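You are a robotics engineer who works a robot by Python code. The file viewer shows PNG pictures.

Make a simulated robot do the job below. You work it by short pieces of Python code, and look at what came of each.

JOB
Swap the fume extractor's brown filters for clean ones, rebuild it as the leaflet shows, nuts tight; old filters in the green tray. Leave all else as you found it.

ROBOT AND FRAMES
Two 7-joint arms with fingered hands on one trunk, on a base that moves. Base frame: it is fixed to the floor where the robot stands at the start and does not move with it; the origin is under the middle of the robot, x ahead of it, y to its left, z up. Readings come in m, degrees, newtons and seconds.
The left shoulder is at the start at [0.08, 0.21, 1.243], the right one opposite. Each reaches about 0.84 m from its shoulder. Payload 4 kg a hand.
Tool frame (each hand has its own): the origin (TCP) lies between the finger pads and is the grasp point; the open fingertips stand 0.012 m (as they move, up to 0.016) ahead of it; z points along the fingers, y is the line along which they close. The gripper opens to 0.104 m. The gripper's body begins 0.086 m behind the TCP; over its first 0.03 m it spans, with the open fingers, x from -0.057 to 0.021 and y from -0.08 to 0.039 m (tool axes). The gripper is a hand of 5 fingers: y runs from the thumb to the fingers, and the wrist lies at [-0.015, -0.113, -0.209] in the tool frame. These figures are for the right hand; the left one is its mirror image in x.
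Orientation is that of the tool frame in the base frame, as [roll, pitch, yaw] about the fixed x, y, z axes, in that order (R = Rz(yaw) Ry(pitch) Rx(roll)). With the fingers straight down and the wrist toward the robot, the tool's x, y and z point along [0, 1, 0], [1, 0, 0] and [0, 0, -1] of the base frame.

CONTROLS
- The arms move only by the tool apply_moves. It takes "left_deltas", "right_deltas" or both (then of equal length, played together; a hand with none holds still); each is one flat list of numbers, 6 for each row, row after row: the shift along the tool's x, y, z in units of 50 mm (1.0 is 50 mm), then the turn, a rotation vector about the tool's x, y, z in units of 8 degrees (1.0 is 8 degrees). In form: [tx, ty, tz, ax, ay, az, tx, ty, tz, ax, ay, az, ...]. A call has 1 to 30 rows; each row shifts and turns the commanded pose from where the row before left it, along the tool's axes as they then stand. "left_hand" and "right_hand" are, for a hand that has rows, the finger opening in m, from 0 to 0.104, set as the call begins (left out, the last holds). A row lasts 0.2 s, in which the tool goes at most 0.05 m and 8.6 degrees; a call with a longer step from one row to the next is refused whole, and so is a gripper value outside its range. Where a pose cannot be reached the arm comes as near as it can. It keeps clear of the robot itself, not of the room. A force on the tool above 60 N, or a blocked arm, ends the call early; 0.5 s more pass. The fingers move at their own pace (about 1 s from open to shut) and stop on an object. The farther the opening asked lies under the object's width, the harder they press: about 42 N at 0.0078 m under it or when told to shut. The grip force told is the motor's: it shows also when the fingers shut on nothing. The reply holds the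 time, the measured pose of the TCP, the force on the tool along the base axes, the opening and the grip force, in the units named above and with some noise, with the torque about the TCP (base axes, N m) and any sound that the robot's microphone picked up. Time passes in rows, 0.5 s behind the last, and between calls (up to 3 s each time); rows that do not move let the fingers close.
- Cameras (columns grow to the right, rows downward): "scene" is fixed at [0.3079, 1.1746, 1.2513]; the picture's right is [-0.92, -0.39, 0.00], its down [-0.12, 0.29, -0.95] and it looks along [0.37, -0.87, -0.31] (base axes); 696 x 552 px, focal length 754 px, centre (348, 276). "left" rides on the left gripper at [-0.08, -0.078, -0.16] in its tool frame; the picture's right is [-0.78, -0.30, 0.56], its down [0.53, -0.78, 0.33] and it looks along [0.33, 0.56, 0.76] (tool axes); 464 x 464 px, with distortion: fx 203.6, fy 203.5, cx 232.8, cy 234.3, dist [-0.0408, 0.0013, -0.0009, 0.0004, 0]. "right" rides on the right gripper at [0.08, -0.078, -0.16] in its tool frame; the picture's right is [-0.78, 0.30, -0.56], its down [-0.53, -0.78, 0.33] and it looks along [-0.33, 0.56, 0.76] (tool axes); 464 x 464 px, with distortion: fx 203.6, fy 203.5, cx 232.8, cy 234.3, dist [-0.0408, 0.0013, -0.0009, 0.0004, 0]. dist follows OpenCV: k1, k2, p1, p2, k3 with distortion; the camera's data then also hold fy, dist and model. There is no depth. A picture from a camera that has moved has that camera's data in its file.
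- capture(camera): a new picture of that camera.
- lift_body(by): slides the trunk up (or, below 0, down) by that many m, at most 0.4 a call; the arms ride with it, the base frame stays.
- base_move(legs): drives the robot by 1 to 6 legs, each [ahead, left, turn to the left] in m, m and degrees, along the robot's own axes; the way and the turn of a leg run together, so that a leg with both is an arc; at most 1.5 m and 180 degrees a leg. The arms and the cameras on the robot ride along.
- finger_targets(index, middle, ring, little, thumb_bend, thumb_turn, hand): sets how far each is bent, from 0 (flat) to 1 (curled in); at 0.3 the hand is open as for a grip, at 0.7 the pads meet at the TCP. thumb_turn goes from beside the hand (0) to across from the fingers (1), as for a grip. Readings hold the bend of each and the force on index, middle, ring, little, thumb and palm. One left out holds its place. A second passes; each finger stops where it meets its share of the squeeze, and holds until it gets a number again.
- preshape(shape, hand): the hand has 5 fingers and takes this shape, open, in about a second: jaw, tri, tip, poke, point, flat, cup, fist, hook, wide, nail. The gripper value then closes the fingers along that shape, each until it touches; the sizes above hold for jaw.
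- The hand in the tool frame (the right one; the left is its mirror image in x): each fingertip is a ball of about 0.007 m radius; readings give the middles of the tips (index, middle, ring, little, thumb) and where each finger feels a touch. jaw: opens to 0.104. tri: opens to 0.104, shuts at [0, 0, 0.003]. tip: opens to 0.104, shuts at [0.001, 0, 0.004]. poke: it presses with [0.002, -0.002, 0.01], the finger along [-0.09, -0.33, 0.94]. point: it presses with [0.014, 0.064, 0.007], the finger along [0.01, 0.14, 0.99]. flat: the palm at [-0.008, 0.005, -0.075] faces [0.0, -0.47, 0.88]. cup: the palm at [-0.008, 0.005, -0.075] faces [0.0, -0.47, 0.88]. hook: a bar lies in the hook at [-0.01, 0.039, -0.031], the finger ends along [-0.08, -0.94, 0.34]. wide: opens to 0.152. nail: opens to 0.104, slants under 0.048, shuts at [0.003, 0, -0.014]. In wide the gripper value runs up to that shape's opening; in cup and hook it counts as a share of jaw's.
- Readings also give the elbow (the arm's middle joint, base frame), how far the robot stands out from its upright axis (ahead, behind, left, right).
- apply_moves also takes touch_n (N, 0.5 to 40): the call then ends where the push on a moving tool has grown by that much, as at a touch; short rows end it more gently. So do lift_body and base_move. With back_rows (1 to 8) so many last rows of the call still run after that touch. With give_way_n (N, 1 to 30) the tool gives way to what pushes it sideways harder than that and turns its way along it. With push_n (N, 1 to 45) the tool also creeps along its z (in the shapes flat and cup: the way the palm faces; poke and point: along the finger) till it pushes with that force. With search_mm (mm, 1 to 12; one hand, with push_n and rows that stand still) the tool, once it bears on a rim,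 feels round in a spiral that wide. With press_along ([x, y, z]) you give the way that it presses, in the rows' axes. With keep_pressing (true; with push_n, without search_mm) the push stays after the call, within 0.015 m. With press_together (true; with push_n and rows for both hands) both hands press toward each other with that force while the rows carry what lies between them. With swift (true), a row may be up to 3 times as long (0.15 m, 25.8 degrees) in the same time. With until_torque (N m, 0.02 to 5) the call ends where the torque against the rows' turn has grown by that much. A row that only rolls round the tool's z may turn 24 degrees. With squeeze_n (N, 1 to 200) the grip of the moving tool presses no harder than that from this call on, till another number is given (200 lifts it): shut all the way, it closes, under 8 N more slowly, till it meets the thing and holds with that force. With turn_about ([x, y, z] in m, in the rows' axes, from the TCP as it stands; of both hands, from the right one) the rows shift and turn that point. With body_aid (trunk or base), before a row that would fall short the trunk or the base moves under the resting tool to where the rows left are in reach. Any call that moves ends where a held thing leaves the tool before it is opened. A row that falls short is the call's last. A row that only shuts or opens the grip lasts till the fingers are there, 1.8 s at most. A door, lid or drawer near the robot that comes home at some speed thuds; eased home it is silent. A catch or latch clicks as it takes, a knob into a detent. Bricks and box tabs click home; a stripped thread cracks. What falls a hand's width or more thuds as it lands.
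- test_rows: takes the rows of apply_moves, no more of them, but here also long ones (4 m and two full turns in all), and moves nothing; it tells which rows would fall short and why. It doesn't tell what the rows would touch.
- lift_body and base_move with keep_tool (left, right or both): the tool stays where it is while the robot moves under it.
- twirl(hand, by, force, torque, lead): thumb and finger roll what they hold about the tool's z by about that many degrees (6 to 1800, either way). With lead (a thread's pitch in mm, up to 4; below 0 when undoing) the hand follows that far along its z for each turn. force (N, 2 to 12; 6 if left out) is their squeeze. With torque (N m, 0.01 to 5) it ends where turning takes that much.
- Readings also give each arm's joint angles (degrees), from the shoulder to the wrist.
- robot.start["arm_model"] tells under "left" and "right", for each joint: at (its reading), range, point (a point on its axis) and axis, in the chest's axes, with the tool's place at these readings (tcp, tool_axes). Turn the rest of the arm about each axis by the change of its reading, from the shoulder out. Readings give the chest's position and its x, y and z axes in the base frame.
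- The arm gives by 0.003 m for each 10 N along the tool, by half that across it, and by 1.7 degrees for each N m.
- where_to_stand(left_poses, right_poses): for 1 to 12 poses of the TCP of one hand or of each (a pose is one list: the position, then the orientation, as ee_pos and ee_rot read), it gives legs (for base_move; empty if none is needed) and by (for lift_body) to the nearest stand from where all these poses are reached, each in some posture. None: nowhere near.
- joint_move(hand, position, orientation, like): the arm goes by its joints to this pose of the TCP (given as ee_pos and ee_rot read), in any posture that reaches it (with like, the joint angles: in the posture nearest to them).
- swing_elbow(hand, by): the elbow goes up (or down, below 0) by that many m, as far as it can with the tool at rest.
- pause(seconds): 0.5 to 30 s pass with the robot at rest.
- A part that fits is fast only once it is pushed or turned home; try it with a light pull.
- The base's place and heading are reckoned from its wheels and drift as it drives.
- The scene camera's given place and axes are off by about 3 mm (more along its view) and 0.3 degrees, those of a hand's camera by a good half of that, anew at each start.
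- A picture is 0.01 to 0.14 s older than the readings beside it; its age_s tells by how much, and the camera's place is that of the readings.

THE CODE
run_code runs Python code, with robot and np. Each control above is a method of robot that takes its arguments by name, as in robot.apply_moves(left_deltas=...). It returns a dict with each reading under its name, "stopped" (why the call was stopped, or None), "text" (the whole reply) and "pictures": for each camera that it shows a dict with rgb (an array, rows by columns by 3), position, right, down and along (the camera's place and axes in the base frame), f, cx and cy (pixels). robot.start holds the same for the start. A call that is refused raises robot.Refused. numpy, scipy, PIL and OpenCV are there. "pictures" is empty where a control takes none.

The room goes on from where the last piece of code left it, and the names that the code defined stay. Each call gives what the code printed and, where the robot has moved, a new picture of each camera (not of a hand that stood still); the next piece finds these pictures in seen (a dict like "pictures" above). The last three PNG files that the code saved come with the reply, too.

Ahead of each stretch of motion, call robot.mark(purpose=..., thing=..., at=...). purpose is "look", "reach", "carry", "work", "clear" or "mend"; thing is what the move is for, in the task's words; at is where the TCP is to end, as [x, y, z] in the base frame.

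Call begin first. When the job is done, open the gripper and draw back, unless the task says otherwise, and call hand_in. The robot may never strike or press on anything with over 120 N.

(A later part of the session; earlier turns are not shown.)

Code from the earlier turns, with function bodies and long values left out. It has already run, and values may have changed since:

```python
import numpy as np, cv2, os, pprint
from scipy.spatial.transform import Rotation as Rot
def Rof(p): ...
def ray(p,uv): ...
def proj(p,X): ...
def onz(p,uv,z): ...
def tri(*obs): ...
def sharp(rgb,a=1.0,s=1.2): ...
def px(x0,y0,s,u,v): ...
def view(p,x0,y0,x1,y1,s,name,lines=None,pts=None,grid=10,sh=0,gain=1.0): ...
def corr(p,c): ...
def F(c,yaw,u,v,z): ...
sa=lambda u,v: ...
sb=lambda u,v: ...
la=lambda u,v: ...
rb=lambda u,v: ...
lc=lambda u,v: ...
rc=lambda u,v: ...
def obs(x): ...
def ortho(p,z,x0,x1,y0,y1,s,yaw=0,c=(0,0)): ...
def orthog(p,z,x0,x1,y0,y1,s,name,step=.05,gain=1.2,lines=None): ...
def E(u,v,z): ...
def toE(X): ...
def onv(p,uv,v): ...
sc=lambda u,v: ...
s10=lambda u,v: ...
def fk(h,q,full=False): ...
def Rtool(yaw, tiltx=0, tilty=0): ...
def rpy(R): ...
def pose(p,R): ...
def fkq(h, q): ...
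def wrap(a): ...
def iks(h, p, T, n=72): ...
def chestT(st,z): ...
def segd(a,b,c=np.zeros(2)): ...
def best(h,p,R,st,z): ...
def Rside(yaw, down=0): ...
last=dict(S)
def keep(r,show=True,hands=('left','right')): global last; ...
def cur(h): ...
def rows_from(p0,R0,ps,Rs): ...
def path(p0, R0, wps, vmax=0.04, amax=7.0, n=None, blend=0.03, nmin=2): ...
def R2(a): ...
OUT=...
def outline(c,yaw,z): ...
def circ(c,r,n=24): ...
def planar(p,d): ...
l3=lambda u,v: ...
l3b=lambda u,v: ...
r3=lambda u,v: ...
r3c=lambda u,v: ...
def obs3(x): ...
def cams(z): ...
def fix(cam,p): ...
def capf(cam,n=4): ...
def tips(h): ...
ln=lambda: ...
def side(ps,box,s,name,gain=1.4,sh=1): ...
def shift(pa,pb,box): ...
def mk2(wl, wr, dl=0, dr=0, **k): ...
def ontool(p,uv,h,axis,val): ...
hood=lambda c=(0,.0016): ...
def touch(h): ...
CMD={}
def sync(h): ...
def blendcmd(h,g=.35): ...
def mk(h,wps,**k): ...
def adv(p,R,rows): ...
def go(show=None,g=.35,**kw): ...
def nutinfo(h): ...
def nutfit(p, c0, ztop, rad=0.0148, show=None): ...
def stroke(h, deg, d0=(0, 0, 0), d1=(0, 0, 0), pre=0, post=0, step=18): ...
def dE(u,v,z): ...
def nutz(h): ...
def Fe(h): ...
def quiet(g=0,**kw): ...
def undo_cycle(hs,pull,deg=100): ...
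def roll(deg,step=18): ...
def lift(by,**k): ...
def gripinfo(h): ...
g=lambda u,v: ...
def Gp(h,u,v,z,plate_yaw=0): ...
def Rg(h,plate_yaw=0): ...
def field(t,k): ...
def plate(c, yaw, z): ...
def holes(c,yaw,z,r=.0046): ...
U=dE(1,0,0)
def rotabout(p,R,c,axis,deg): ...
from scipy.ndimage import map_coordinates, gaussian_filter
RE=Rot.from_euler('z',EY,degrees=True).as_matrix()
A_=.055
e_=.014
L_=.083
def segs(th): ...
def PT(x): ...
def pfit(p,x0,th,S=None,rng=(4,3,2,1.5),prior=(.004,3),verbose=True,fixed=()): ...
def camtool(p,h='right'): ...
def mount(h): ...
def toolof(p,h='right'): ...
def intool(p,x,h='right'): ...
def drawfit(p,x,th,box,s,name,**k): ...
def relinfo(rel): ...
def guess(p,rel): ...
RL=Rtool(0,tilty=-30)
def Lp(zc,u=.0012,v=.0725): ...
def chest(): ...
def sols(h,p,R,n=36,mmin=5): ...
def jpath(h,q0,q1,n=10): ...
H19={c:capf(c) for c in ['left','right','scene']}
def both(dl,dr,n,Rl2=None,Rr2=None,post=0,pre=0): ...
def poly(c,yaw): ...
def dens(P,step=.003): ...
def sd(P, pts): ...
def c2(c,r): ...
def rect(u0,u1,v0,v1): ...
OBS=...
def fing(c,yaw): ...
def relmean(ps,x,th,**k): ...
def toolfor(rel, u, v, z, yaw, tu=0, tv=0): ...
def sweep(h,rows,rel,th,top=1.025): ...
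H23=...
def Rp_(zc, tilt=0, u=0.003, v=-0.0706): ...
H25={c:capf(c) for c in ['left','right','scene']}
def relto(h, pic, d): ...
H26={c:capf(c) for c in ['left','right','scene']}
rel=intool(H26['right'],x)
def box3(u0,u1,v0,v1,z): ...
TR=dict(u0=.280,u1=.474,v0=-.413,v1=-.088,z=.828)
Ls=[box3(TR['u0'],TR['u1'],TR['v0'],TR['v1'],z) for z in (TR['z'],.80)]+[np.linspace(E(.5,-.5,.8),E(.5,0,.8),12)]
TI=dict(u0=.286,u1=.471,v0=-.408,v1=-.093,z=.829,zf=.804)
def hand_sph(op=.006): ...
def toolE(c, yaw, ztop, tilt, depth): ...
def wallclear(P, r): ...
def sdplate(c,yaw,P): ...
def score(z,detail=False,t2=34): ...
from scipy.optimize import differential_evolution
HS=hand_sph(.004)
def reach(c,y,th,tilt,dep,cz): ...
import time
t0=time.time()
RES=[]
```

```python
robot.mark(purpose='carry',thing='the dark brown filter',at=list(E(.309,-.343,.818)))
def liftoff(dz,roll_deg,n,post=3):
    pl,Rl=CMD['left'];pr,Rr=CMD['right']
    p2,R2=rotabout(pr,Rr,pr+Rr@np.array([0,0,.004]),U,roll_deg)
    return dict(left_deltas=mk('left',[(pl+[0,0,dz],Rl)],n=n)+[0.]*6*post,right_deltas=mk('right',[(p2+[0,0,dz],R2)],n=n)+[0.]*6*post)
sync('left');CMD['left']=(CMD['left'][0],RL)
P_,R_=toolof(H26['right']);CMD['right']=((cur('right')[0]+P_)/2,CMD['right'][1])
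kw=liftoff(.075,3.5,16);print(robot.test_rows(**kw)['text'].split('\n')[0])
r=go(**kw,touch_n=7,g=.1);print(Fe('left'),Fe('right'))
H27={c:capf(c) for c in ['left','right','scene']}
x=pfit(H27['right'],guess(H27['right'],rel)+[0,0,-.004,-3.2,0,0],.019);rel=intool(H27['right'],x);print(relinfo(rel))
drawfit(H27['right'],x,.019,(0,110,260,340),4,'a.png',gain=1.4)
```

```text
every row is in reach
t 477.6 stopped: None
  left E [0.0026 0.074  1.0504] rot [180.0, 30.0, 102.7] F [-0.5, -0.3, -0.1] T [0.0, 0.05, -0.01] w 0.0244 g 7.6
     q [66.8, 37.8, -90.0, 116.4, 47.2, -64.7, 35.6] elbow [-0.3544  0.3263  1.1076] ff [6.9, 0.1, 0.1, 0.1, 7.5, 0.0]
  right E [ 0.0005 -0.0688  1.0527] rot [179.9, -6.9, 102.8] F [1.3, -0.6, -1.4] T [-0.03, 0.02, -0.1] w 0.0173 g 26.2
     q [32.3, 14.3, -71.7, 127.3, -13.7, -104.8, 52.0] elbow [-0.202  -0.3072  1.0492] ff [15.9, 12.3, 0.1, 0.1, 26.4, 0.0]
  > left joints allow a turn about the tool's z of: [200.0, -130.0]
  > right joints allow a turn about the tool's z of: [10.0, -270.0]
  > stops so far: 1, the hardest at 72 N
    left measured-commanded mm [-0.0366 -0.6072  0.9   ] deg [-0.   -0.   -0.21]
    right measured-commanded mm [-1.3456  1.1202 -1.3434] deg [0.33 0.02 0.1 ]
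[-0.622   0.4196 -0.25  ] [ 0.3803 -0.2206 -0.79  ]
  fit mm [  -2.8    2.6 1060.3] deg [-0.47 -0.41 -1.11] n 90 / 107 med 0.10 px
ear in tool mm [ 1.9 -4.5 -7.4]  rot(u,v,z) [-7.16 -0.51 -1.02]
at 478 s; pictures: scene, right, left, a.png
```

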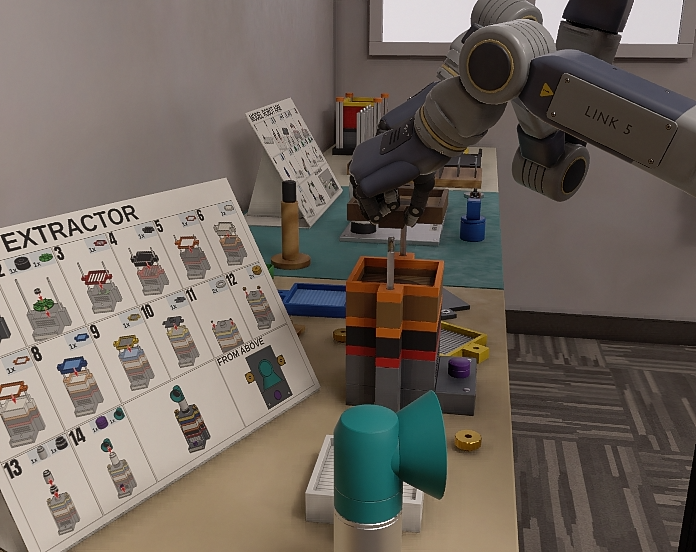

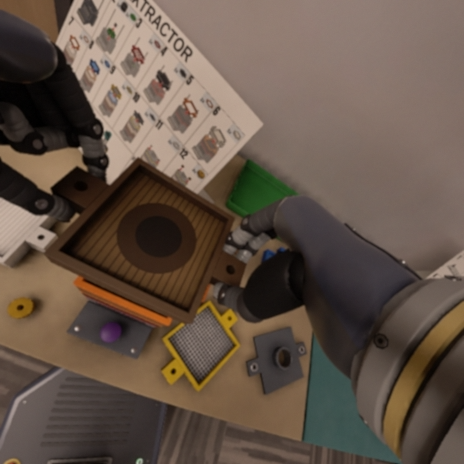

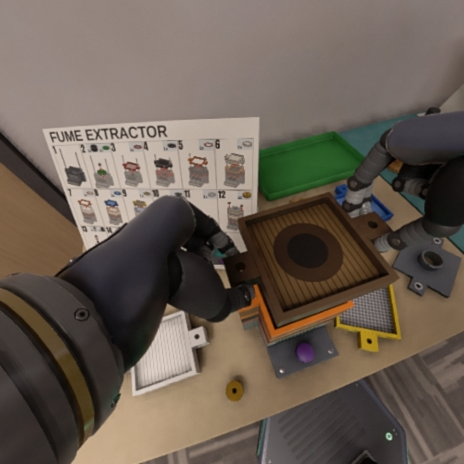

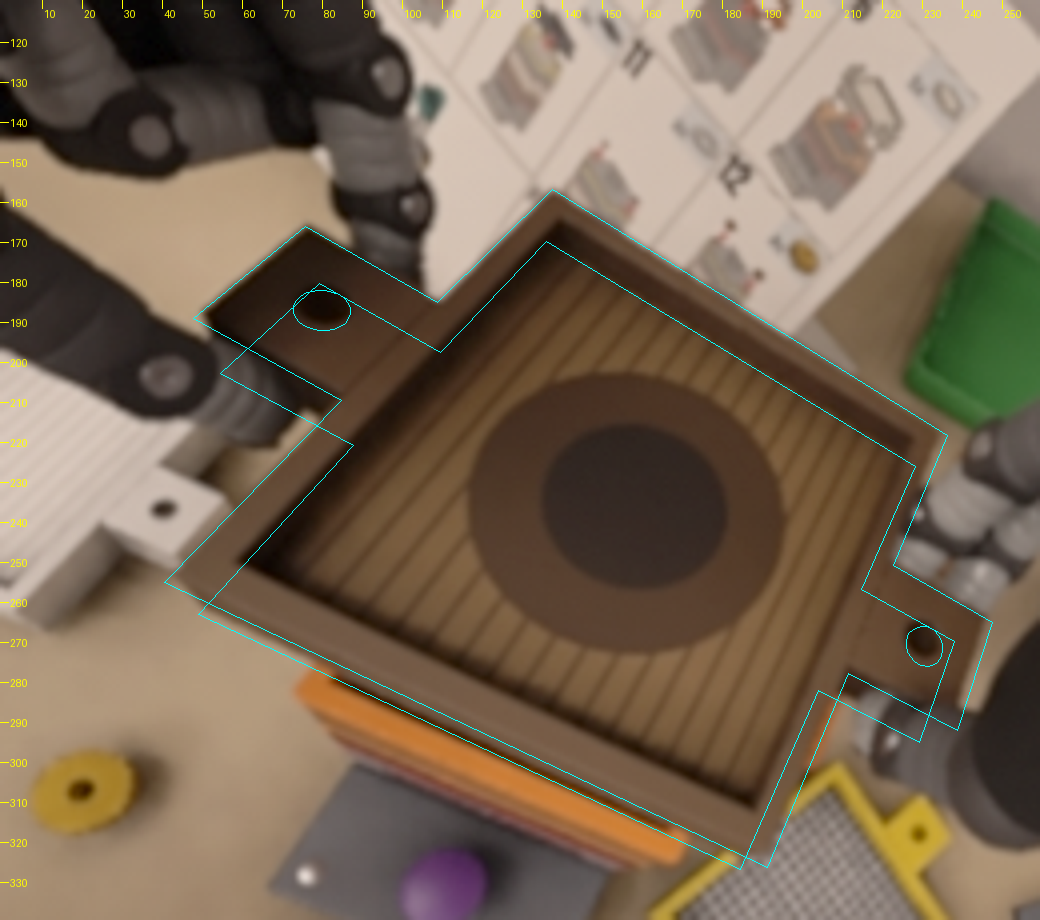

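```python
def segs(th,ai=.049):
    return [((A_,-.050,0),(A_,.051,0)),((.051,A_,0),(.018,A_,0)),((e_,.059,0),(e_,.064,0)),((.011,L_,0),(-.011,L_,0)),
            ((-.020,A_,0),(-.051,A_,0)),((-ai,.044,0),(-ai,-.044,0)),((-.051,-A_,0),(-.028,-A_,0)),((.036,-A_,0),(.051,-A_,0))]
for ai in (.048,.0485,.049,.0495,.050):
    print(ai,end='');xx=pfit(H26['right'],(.0005,-.0005,.9835,0,0,0),.019,S=segs(.019,ai),rng=(2,1.5,1));print('   ',relinfo(intool(H26['right'],xx)))
r=go(left_deltas=[0.]*18,left_hand=.046,g=0);print(Fe('left'),Fe('right'))
H28={c:capf(c) for c in ['right']}
rel26=intool(H26['right'],pfit(H26['right'],(.0005,-.0005,.9835,0,0,0),.019,rng=(2,1.5,1)))
def sagged(rel,deg):
    t,Q=rel;ear=t+Q@np.array([0,-.0715,-.009]);S=Rot.from_rotvec([0,-np.radians(deg),0]).as_matrix();return ear+S@(t-ear),S@Q
x=pfit(H27['right'],guess(H27['right'],sagged(rel26,3.5)),.019,rng=(2,1.5,1));rel27=intool(H27['right'],x);print(relinfo(rel27))
x=pfit(H28['right'],guess(H28['right'],sagged(rel27,1)),.019,rng=(2.5,1.5,1));rel=intool(H28['right'],x);print(relinfo(rel))
drawfit(H28['right'],x,.019,(0,110,260,340),4,'a.png',gain=1.4)
```

```text
0.048  fit mm [ -1.   -0.7 985.1] deg [-0.49 -0.61 -0.4 ] n 95 / 104 med 0.12 px
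    ear in tool mm [ 1.3 -3.6 -6.2]  rot(u,v,z) [-3.56 -0.62 -0.18]
0.0485  fit mm [ -0.4  -0.5 984.6] deg [-0.39 -0.4  -0.3 ] n 99 / 104 med 0.12 px
    ear in tool mm [ 1.4 -2.9 -5.6]  rot(u,v,z) [-3.46 -0.41 -0.09]
0.049  fit mm [  0.1  -0.5 984.3] deg [-0.22 -0.09 -0.22] n 102 / 104 med 0.13 px
    ear in tool mm [ 1.4 -2.3 -5.1]  rot(u,v,z) [-3.3  -0.1  -0.02]
0.0495  fit mm [  0.6  -0.5 984.1] deg [-0.16  0.29 -0.15] n 102 / 104 med 0.09 px
    ear in tool mm [ 1.4 -1.8 -4.8]  rot(u,v,z) [-3.24  0.28  0.04]
0.05  fit mm [  1.   -0.5 984. ] deg [-0.07  0.71 -0.08] n 102 / 104 med 0.11 px
    ear in tool mm [ 1.4 -1.3 -4.6]  rot(u,v,z) [-3.15  0.7   0.1 ]
t 479.3 stopped: None
  left E [0.0026 0.0739 1.0505] rot [180.0, 30.0, 102.7] F [0.4, 0.6, 0.2] T [0.0, -0.01, 0.01] w 0.0458 g 0.0
     q [66.8, 37.7, -90.0, 116.4, 47.1, -64.7, 35.6] elbow [-0.3544  0.3263  1.1076] ff [0.0, 0.0, 0.0, 0.0, 0.0, 0.0]
  > left joints allow a turn about the tool's z of: [200.0, -130.0]
  > stops so far: 1, the hardest at 72 N
    left measured-commanded mm [-0.0553 -0.6439  0.91  ] deg [ 0.   -0.   -0.19]
[-0.438   0.1927 -0.02  ] [ 0.4827  0.0022 -0.71  ]
  fit mm [  0.1  -0.5 984.3] deg [-0.22 -0.09 -0.22] n 102 / 104 med 0.13 px
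  fit mm [  -0.9    3.1 1058.7] deg [-0.02  0.25 -0.81] n 100 / 104 med 0.11 px
ear in tool mm [ 2.1 -2.2 -5.1]  rot(u,v,z) [-6.7   0.16 -0.76]
  fit mm [  -2.1    0.9 1057.1] deg [3.05 0.45 0.67] n 43 / 104 med 0.26 px
ear in tool mm [-0.7 -1.5 -0.2]  rot(u,v,z) [-3.58  0.42  0.58]
at 479 s; pictures: scene, left, a.png
```

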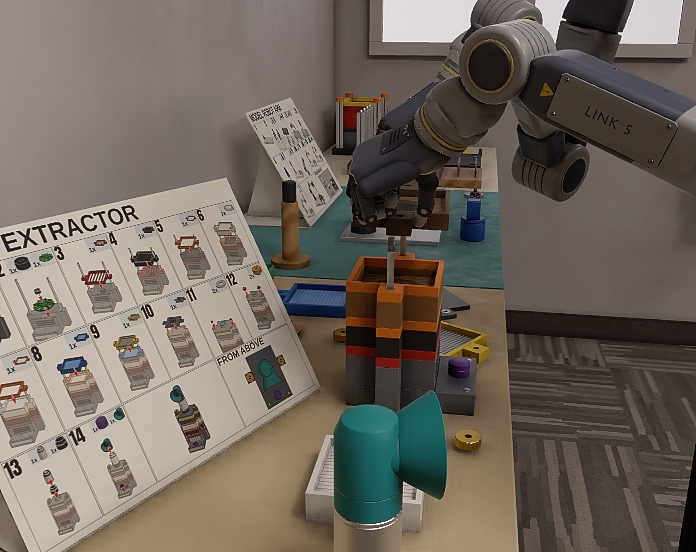

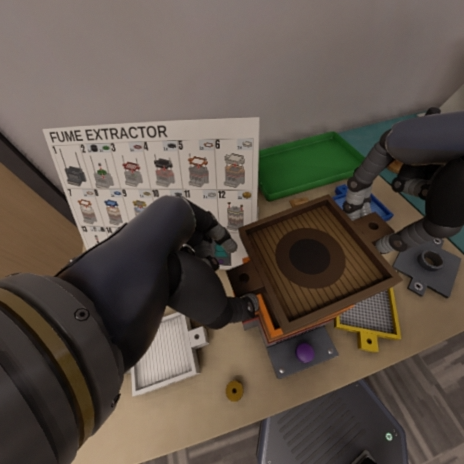

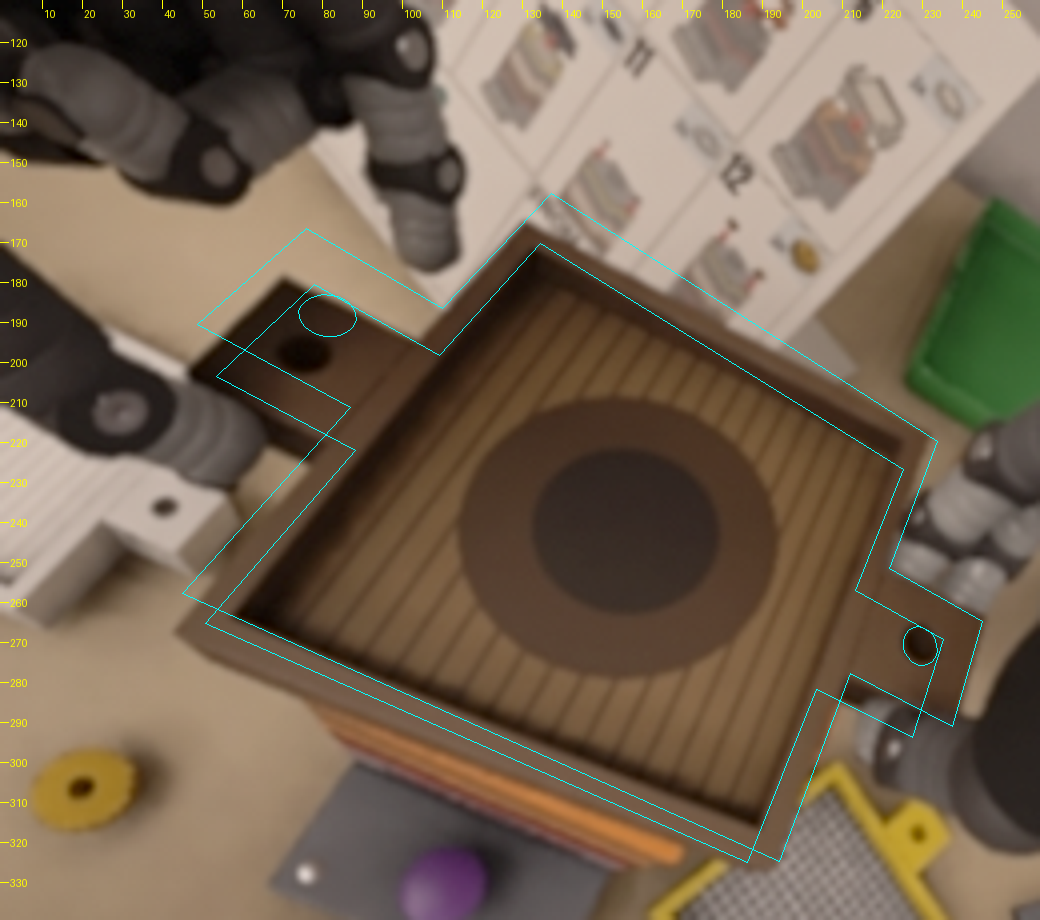

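```python
_segs=segs
def segs(th,ai=.0494): return _segs(th,ai)
def edgescore(p,x,th,img=None,S=None):
    S=S or segs(th);pts=[];dirs=[]
    for a,b in S:
        a=np.array(a);b=np.array(b);n=max(2,int(np.linalg.norm(b-a)/.003))
        pts.append(np.linspace(a,b,n));dirs.append(np.tile((b-a)/np.linalg.norm(b-a),(n,1)))
    pts=np.vstack(pts);dirs=np.vstack(dirs);c,R=PT(x);uv=proj(p,c+pts@R.T);t=proj(p,c+(pts+dirs*.001)@R.T)-uv;t/=np.linalg.norm(t,axis=1)[:,None];nn=np.c_[-t[:,1],t[:,0]]
    f=lambda Q:np.stack([map_coordinates(img[...,k],[Q[:,1],Q[:,0]],order=1,mode='nearest') for k in range(3)],-1)
    return np.sqrt(np.linalg.norm(f(uv+nn*1.1)-f(uv-nn*1.1),axis=1)).mean()
def turned(rel,sag,yaw,rollv=0):
    t,Q=rel;e=np.array([0,-.0715,-.009]);ear=t+Q@e;Q2=Q@Rot.from_rotvec(np.radians([-sag,rollv,yaw])).as_matrix();return ear-Q2@e,Q2
def track(p,rel,th,sags=np.arange(-4,10,1.),yaws=np.arange(-5,5.1,1.),rolls=(0,),S=None):
    img=np.dstack([gaussian_filter(p['rgb'][...,c].astype(float),.9) for c in range(3)])
    b=max(((edgescore(p,guess(p,turned(rel,s,y,r_)),th,img,S),s,y,r_) for s in sags for y in yaws for r_ in rolls))
    x=pfit(p,guess(p,turned(rel,*b[1:])),th,rng=(2,1.5,1.2),S=S);r2=intool(p,x);print('  start',np.round(b,1),relinfo(r2));return x,r2
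x,rel=track(H28['right'],rel27,.019)
drawfit(H28['right'],x,.019,(0,110,260,340),4,'a.png',gain=1.4)
H28.update({c:capf(c) for c in ['left','scene']})
drawfit(H28['scene'],x,.019,(320,150,480,290),6,'b.png',gain=1.6)
print(touch('left'),last['left_finger forces'],touch('right'))
```

```text
fit mm [  -5.5    3.  1054.6] deg [-3.26 -0.21  2.11] n 100 / 104 med 0.08 px
  start [7.4 4.  3.  0. ] ear in tool mm [ 2.  -3.1 -5.1]  rot(u,v,z) [-9.89 -0.15  2.05]
None [0.0, 0.0, 0.0, 0.0, 0.0, 0.0] right_touch: [[0.0084, 0.0123, 0.0037], [-0.0081, 0.013, 0.0039], -, -, [-0.0007, -0.0164, 0.0033]]
at 479 s; pictures: a.png, b.png
```

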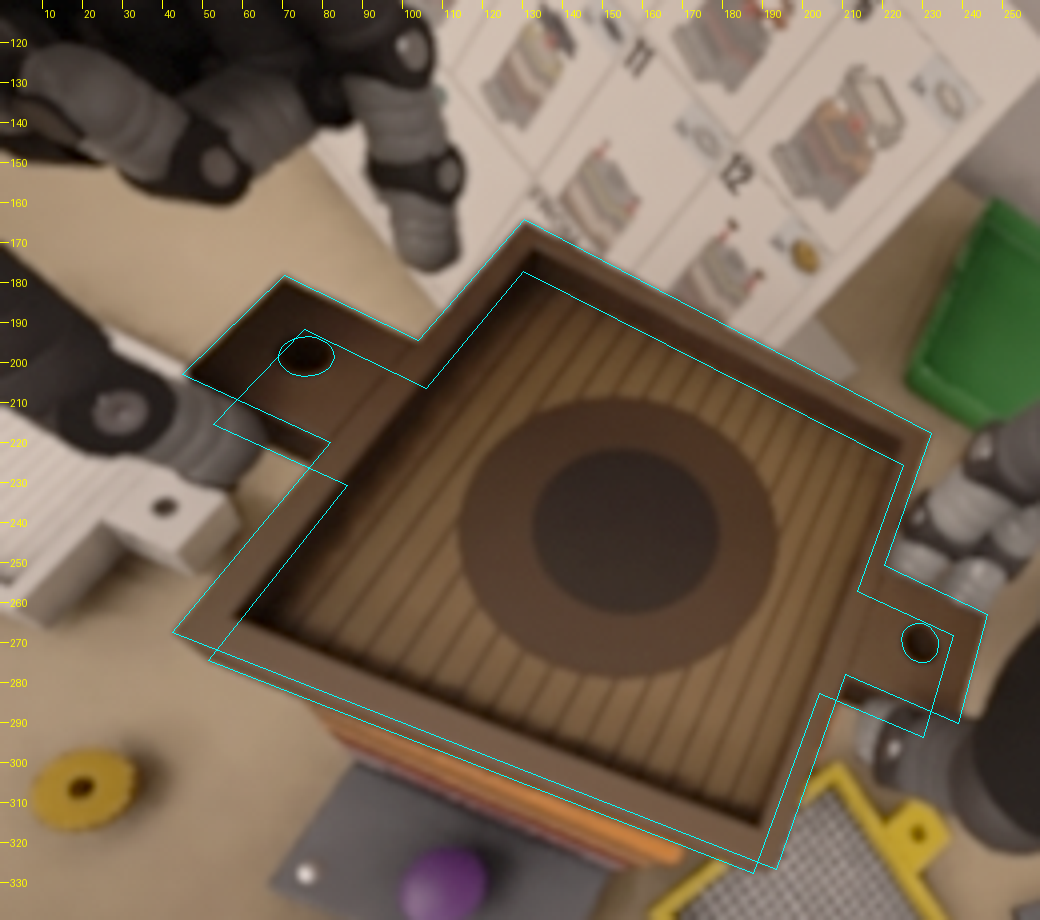

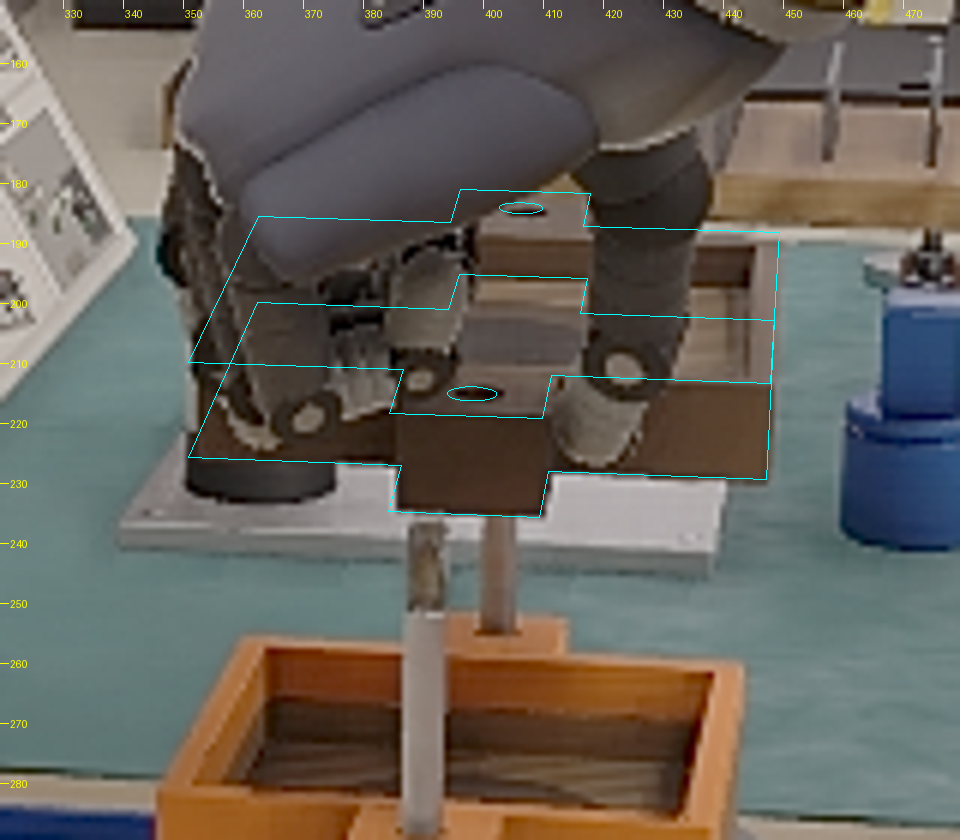

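```python
TA=(.379,-.336,-84)
w=[toolfor(rel,-.002,-.04,1.068,1),toolfor(rel,.06,-.17,1.062,-6),toolfor(rel,.23,-.30,1.01,-50),toolfor(rel,TA[0],TA[1],.945,TA[2])]
rr=mk('right',w,vmax=.034,amax=6,blend=.05)
t=robot.test_rows(right_deltas=rr)['text'];print(len(rr)//6,t)
def sweep2(h,rows,rel,th):
    p,R=CMD[h];lf=np.linspace([.096,.016,.8],[.231,-.04,1.065],20)
    for i,row in enumerate(np.reshape(rows,(-1,6))):
        p,R=adv(p,R,row);c=p+R@rel[0];Rp=R@rel[1];D=dens(OUT,.005);O=np.array([toE(a) for a in c+np.c_[D,np.zeros(len(D))-th]@Rp.T])
        cam=toE(p+R@np.array([.08 if h=='right' else -.08,-.078,-.16]))
        print(i,'c',toE(c).round(3),'low %.3f'%O[:,2].min(),'stack %.3f'%sd(OBS['stack'],O[:,:2]).min(),'leaflet %.3f'%np.linalg.norm(O[:,None]-lf[None],axis=2).min(),'cam',cam.round(2),'step %.0f %.1f'%(np.linalg.norm(row[:3])*50,np.linalg.norm(row[3:])*8))
sweep2('right',rr,rel,.019)
```

```text
20 every row is in reach
right fingertips at the last pose, as now bent (base frame): [[0.987, 0.041, 0.935], [0.972, 0.035, 0.933], [0.938, 0.047, 0.999], [0.926, 0.043, 1.002], [0.967, 0.072, 0.935]]
0 c [-0.003 -0.009  1.058] low 1.036 stack -0.012 leaflet 0.148 cam [-0.08 -0.02  1.23] step 10 0.8
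1 c [ 0.002 -0.038  1.064] low 1.044 stack -0.040 leaflet 0.146 cam [-0.07 -0.05  1.23] step 29 1.8
2 c [ 0.013 -0.07   1.066] low 1.046 stack -0.054 leaflet 0.136 cam [-0.06 -0.08  1.23] step 33 1.6
3 c [ 0.027 -0.102  1.065] low 1.046 stack -0.036 leaflet 0.124 cam [-0.05 -0.11  1.23] step 34 1.6
4 c [ 0.043 -0.132  1.064] low 1.045 stack -0.008 leaflet 0.120 cam [-0.03 -0.14  1.23] step 34 1.8
5 c [ 0.06  -0.159  1.06 ] low 1.041 stack 0.016 leaflet 0.120 cam [-0.01 -0.17  1.23] step 30 3.0
6 c [ 0.081 -0.181  1.056] low 1.037 stack 0.041 leaflet 0.121 cam [ 0.01 -0.18  1.22] step 27 4.3
7 c [ 0.104 -0.199  1.049] low 1.030 stack 0.071 leaflet 0.115 cam [ 0.03 -0.19  1.22] step 24 5.6
8 c [ 0.127 -0.216  1.042] low 1.023 stack 0.099 leaflet 0.119 cam [ 0.05 -0.2   1.21] step 23 6.0
9 c [ 0.151 -0.233  1.035] low 1.016 stack 0.128 leaflet 0.127 cam [ 0.08 -0.21  1.2 ] step 23 6.0
10 c [ 0.174 -0.251  1.028] low 1.009 stack 0.160 leaflet 0.144 cam [ 0.11 -0.22  1.19] step 23 6.0
11 c [ 0.197 -0.27   1.021] low 1.002 stack 0.194 leaflet 0.164 cam [ 0.13 -0.24  1.19] step 23 6.0
12 c [ 0.22  -0.287  1.013] low 0.994 stack 0.227 leaflet 0.180 cam [ 0.16 -0.25  1.18] step 23 6.0
13 c [ 0.245 -0.3    1.003] low 0.984 stack 0.255 leaflet 0.200 cam [ 0.19 -0.25  1.17] step 23 6.0
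14 c [ 0.271 -0.308  0.993] low 0.974 stack 0.274 leaflet 0.221 cam [ 0.22 -0.25  1.16] step 24 6.0
15 c [ 0.298 -0.314  0.981] low 0.962 stack 0.289 leaflet 0.244 cam [ 0.25 -0.26  1.15] step 26 6.0
16 c [ 0.324 -0.321  0.97 ] low 0.951 stack 0.306 leaflet 0.266 cam [ 0.29 -0.26  1.14] step 26 6.0
17 c [ 0.35  -0.328  0.958] low 0.939 stack 0.326 leaflet 0.279 cam [ 0.32 -0.26  1.12] step 26 6.0
18 c [ 0.372 -0.334  0.948] low 0.929 stack 0.345 leaflet 0.290 cam [ 0.35 -0.26  1.11] step 23 5.3
19 c [ 0.379 -0.336  0.945] low 0.926 stack 0.351 leaflet 0.294 cam [ 0.36 -0.27  1.11] step 8 1.8
at 479 s; pictures: scene
```

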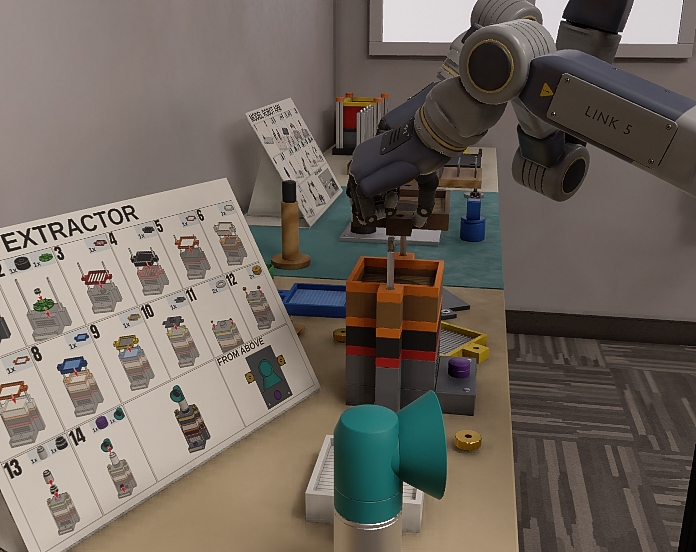

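```python
r=go(right_deltas=rr,g=.6);gripinfo('right')
H29={c:capf(c) for c in ['right']}
x,rel=track(H29['right'],rel,.019,sags=np.arange(-2,5,.7),yaws=np.arange(-2,2.1,1))
Ls=[box3(.282,.475,-.412,-.089,z) for z in (.829,.80)]
c,Rp=PT(x);O=np.c_[OUT,np.zeros(len(OUT))]
view(H29['right'],0,0,464,464,2.3,'a.png',gain=1.3,lines=Ls+[c+O@Rp.T,plate(TA[:2],TA[2],.805)])
print(last['chest position'])
```

```text
t 483.8 stopped: None
  right E [ 0.3081 -0.3425  0.9377] rot [-179.2, -9.8, 17.0] F [0.1, 0.3, -1.4] T [0.01, 0.03, 0.02] w 0.018 g 26.0
     q [24.2, 51.2, -37.3, 42.0, -9.2, -85.7, 105.6] elbow [-0.0396 -0.3158  1.1417] ff [15.1, 11.4, 0.0, 0.0, 26.3, 0.1]
  > right joints allow a turn about the tool's z of: [30.0, -160.0]
  > stops so far: 1, the hardest at 72 N
    right measured-commanded mm [-1.3739  3.8798 -1.9333] deg [0.42 0.22 0.26]
right_touch: [[0.0065, 0.0143, 0.0048], [-0.0076, 0.0119, 0.003], -, -, [0.0033, -0.0152, 0.0032]]
[[0.0068, 0.0162, 0.0055], [-0.009, 0.0159, 0.0025], [-0.0247, -0.0047, -0.0664], [-0.0365, -0.0047, -0.0711], [0.0022, -0.0195, 0.0024]]
Fmean E [ 0.48  0.   -0.71] w 0.018 g 26.0 [15.1, 11.4, 0.0, 0.0, 26.3, 0.1]
  fit mm [ 377.4 -335.6  945.2] deg [  0.76  -2.66 -87.01] n 58 / 104 med 0.08 px
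  start [ 3.6 -2.  -2.   0. ] ear in tool mm [ 1.8 -5.  -4.6]  rot(u,v,z) [-7.5  -2.16 -1.08]
[0.2377, 0.1517, 1.3424]
at 484 s; pictures: scene, right, a.png
```

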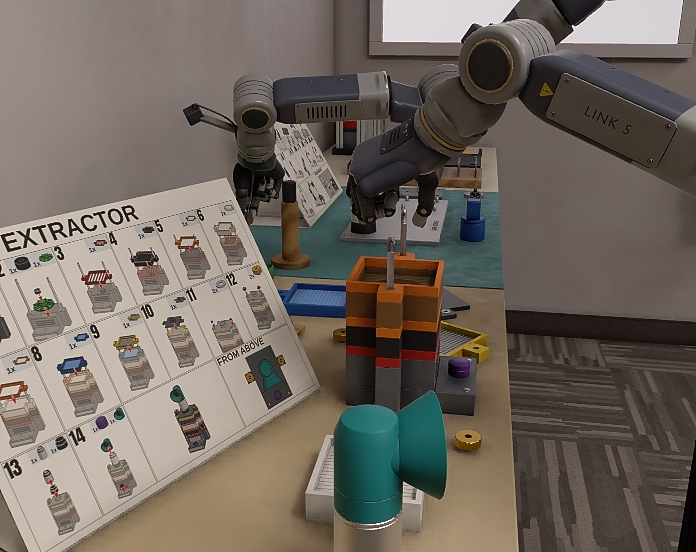

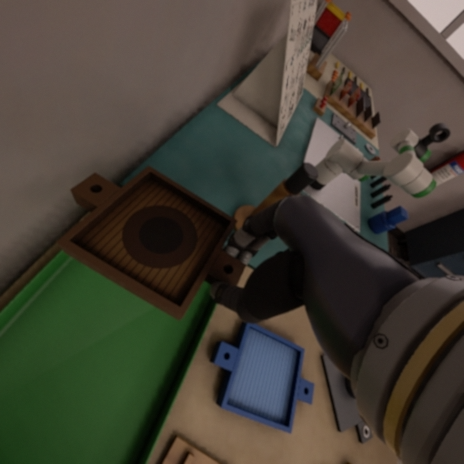

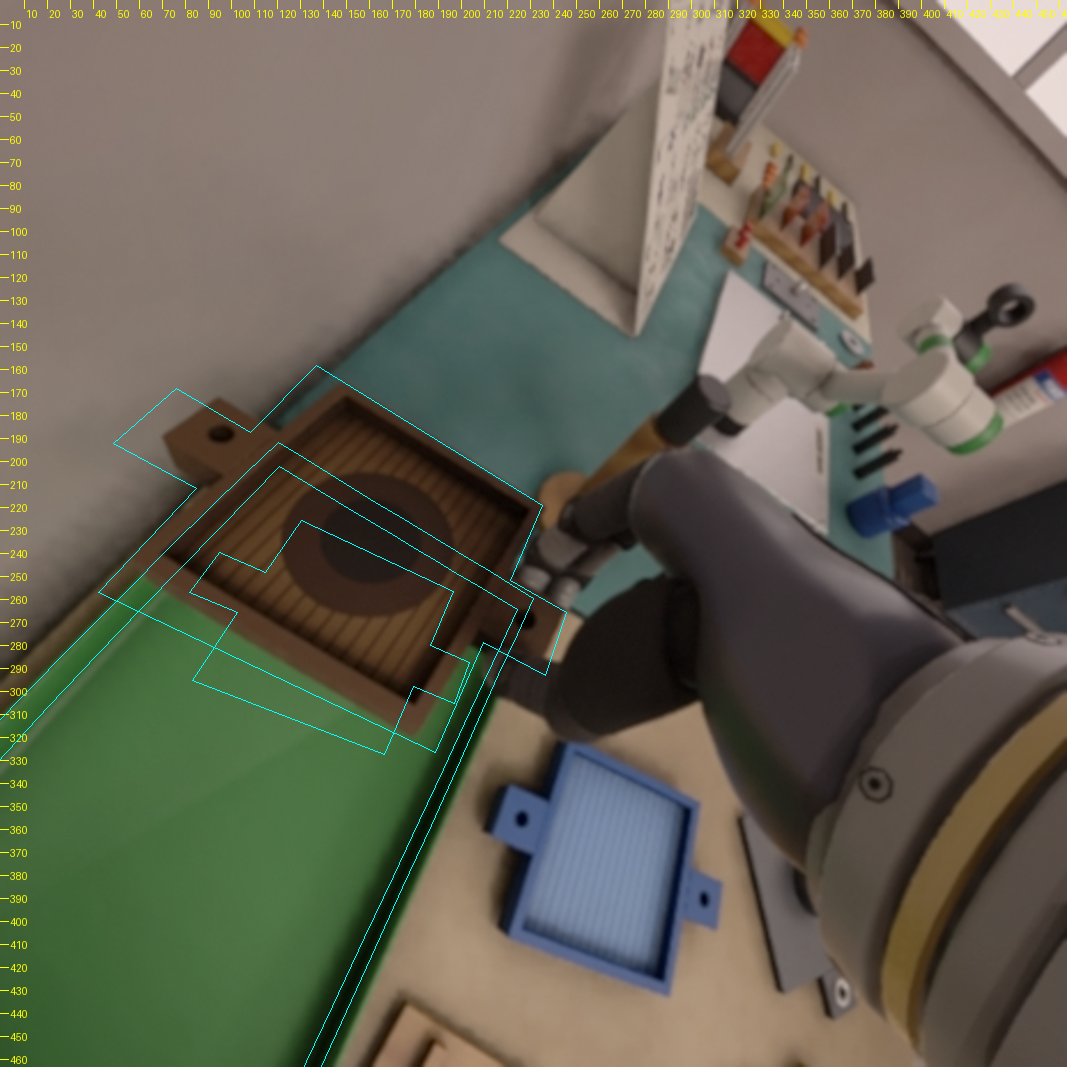

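```python
rel28=intool(H28['right'],pfit(H28['right'],(-.0055,.003,1.0546,-3.26,-.2,2.1),.019,rng=(1.5,1.2),verbose=False))
x,rel=track(H29['right'],rel28,.019,sags=np.arange(-2,16,1.),yaws=np.arange(-12,2.1,1),rolls=(-9,-6,-3,0,3,6,9))
drawfit(H29['right'],x,.019,(30,130,290,350),4,'a.png',gain=1.6)
def ypr(x):
    c,Rp=PT(x);Q=RE.T@Rp;return np.round(Rot.from_matrix(Q).as_euler('ZXY',degrees=True),2)
print('yaw, tilt about own u, about own v',ypr(x))
```

```text
fit mm [ 379.9 -345.1  936.1] deg [ -2.51   5.48 -92.74] n 99 / 104 med 0.07 px
  start [ 5.  4. -9.  3.] ear in tool mm [ 4.2 -2.1 -3.8]  rot(u,v,z) [-14.57   0.71  -7.19]
yaw, tilt about own u, about own v [-92.73  -5.1    1.76]
at 484 s; pictures: a.png
```

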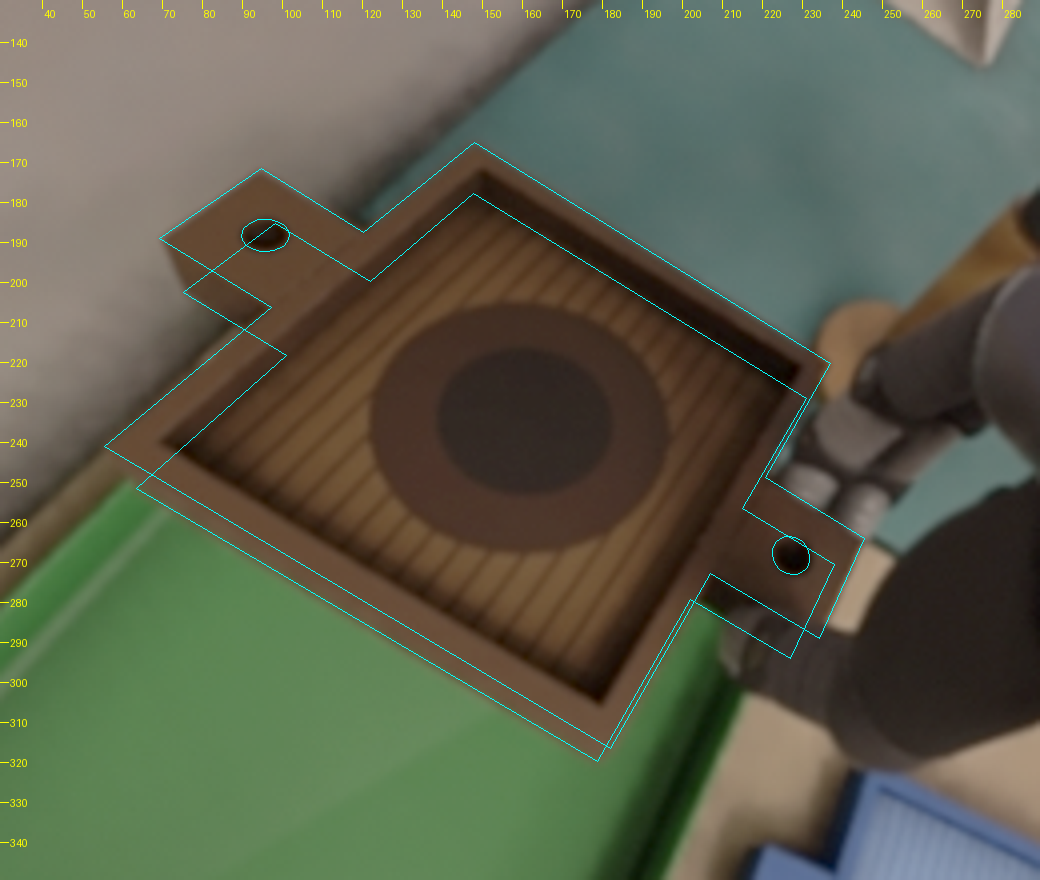

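```python
orthog(H29['right'],.829,.22,.52,-.45,-.15,3200,'a.png',step=.02,gain=1.5,lines=[rect(.282,.475,-.412,-.089),rect(.286,.471,-.408,-.093)])
orthog(H29['right'],.819,.04,.3,-.42,-.15,3200,'b.png',step=.02,gain=1.3,lines=[OBS['blue']])
```

```text
at 484 s; pictures: a.png, b.png
```

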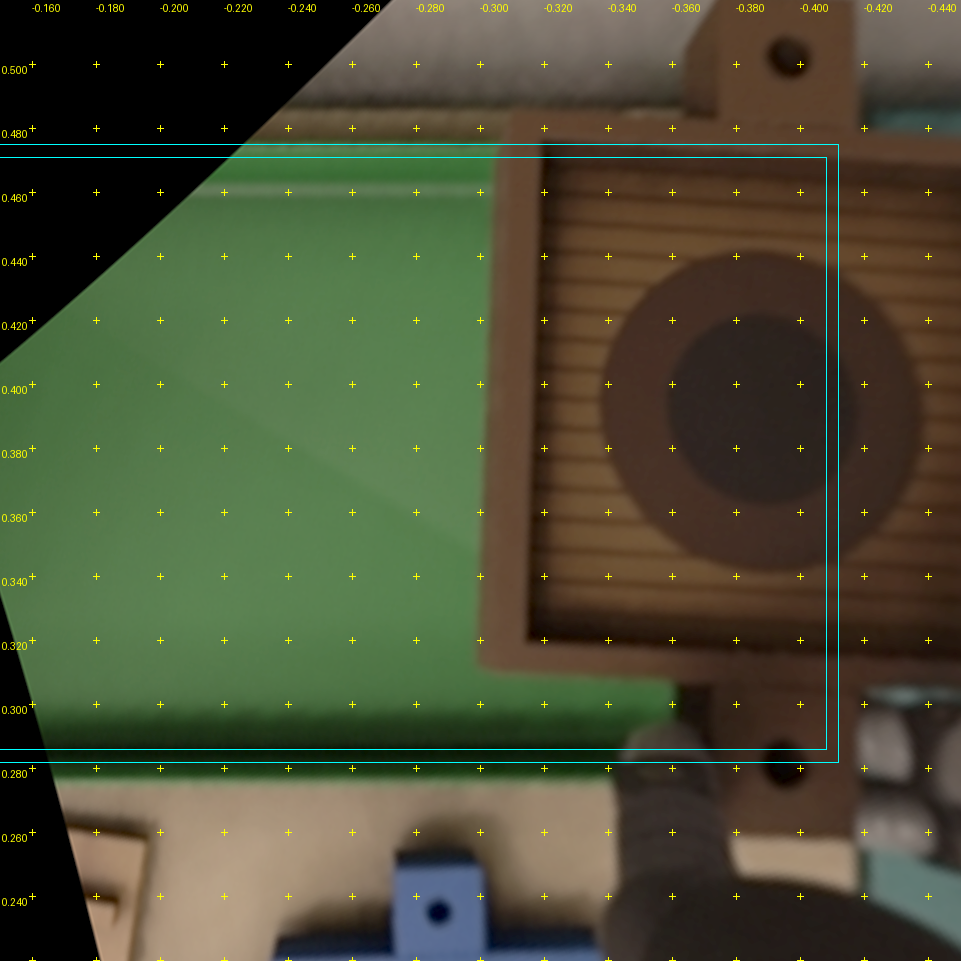

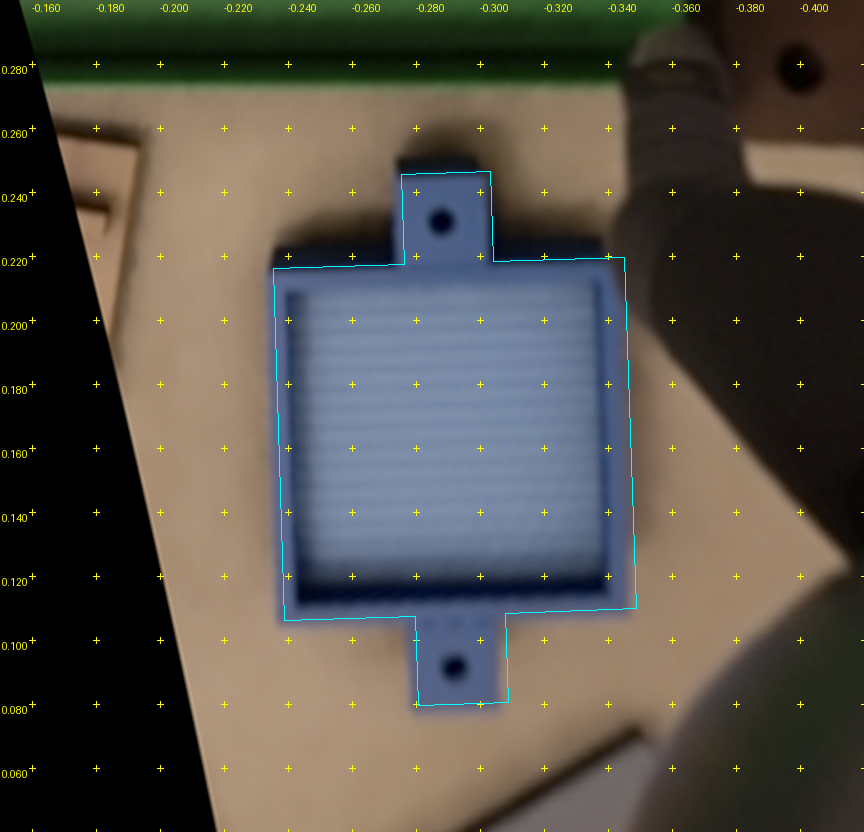

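```python
TA=(.378,-.334,-85)
rr=mk('right',[toolfor(rel,TA[0],TA[1],.946,TA[2])],vmax=.01,amax=3.5)
t=robot.test_rows(right_deltas=rr)['text'];print(len(rr)//6,t.split('\n')[0])
r=go(right_deltas=rr,g=.5)
H30={c:capf(c) for c in ['right']}
x,rel=track(H30['right'],rel,.019,sags=np.arange(-3,5,1.),yaws=np.arange(-4,4.1,1));print(ypr(x))
c,Rp=PT(x);low=min((c+np.c_[OUT,np.zeros(len(OUT))-.019]@Rp.T)[:,2]);print('low',low)
if low>.918:
    lift(-.083)
    H31={c:capf(c) for c in ['right','left']}
    x,rel=track(H31['right'],rel,.019,sags=np.arange(-3,5,1.),yaws=np.arange(-4,4.1,1));print(ypr(x));gripinfo('right')
    c,Rp=PT(x);O=np.c_[OUT,np.zeros(len(OUT))]
    view(H31['right'],0,100,320,420,3.2,'a.png',gain=1.6,lines=[box3(.278,.476,-.412,-.089,.829),c+O@Rp.T])
```

```text
5 every row is in reach
t 485.3 stopped: None
  right E [ 0.3074 -0.3435  0.9409] rot [178.1, -14.4, 25.1] F [0.2, -0.1, -0.9] T [-0.02, 0.07, 0.01] w 0.018 g 25.7
     q [29.5, 44.6, -40.6, 53.4, -13.1, -81.5, 102.2] elbow [-0.0729 -0.3343  1.1178] ff [14.0, 12.7, 0.1, 0.1, 26.8, 0.1]
  > right joints allow a turn about the tool's z of: [50.0, -170.0]
  > stops so far: 1, the hardest at 72 N
    right measured-commanded mm [ 0.7338 -0.5953 -0.4111] deg [-0.25 -0.02 -0.31]
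  fit mm [ 377.9 -330.7  941.3] deg [ -3.59   2.95 -82.14] n 63 / 104 med 0.13 px
  start [4.2 4.  3.  0. ] ear in tool mm [ 5.2 -2.6 -4.9]  rot(u,v,z) [-18.65   1.19  -4.14]
[-82.19  -4.26  -0.12]
low 0.9162013815968697
at 485 s; pictures: scene, right
```

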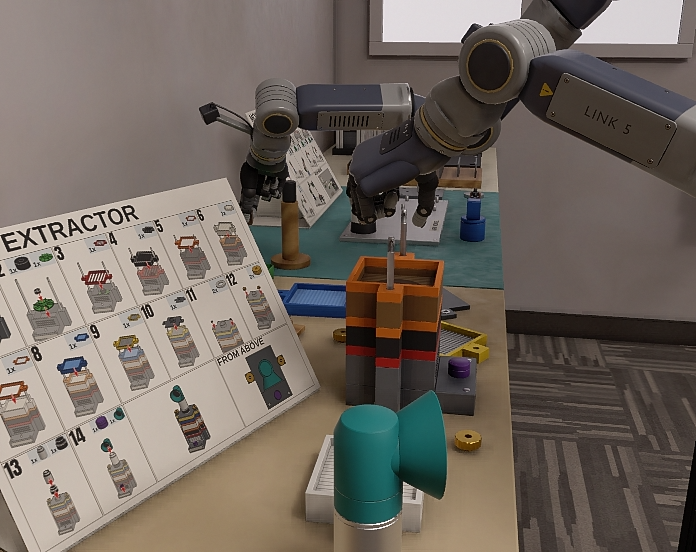

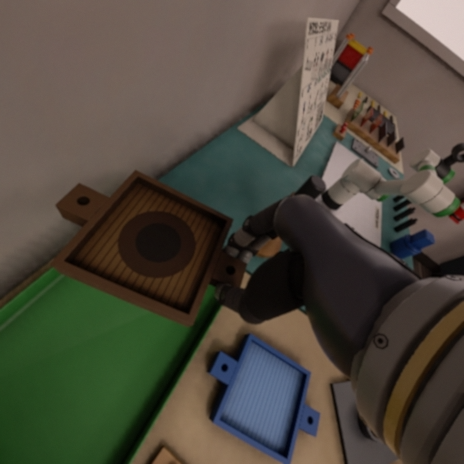

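```python
x,rel=track(H30['right'],rel,.019,sags=np.arange(-5,5,1.),yaws=np.arange(-4,12.1,1),rolls=(-4,0,4));print(ypr(x))
drawfit(H30['right'],x,.019,(30,130,290,350),4,'a.png',gain=1.6)
c,Rp=PT(x);print(np.array([toE(a) for a in c+np.c_[OUT,np.zeros(len(OUT))-.019]@Rp.T]).round(3));gripinfo('right')
```

```text
fit mm [ 374.2 -326.8  946.4] deg [  0.47  -1.1  -77.8 ] n 104 / 104 med 0.09 px
  start [ 5. -3.  3.  0.] ear in tool mm [ 1.7 -2.  -4.4]  rot(u,v,z) [-13.36   1.19   0.21]
[-77.8    0.98  -0.51]
[[ 0.309 -0.285  0.926]
 [ 0.417 -0.262  0.928]
 [ 0.425 -0.302  0.928]
 [ 0.453 -0.296  0.929]
 [ 0.459 -0.323  0.929]
 [ 0.431 -0.329  0.928]
 [ 0.44  -0.369  0.929]
 [ 0.332 -0.392  0.927]
 [ 0.324 -0.352  0.927]
 [ 0.296 -0.358  0.926]
 [ 0.29  -0.331  0.926]
 [ 0.318 -0.325  0.926]
 [ 0.309 -0.285  0.926]]
right_touch: [[0.0071, 0.0129, 0.0047], [-0.0097, 0.0127, 0.0036], -, -, [-0.0008, -0.0143, 0.0031]]
[[0.0068, 0.0162, 0.0055], [-0.0094, 0.0172, 0.0039], [-0.0247, -0.0047, -0.0664], [-0.0365, -0.0047, -0.0711], [-0.0009, -0.0192, 0.0038]]
Fmean E [ 0.48  0.   -0.71] w 0.018 g 25.7 [14.0, 12.7, 0.1, 0.1, 26.8, 0.1]
at 485 s; pictures: a.png
```

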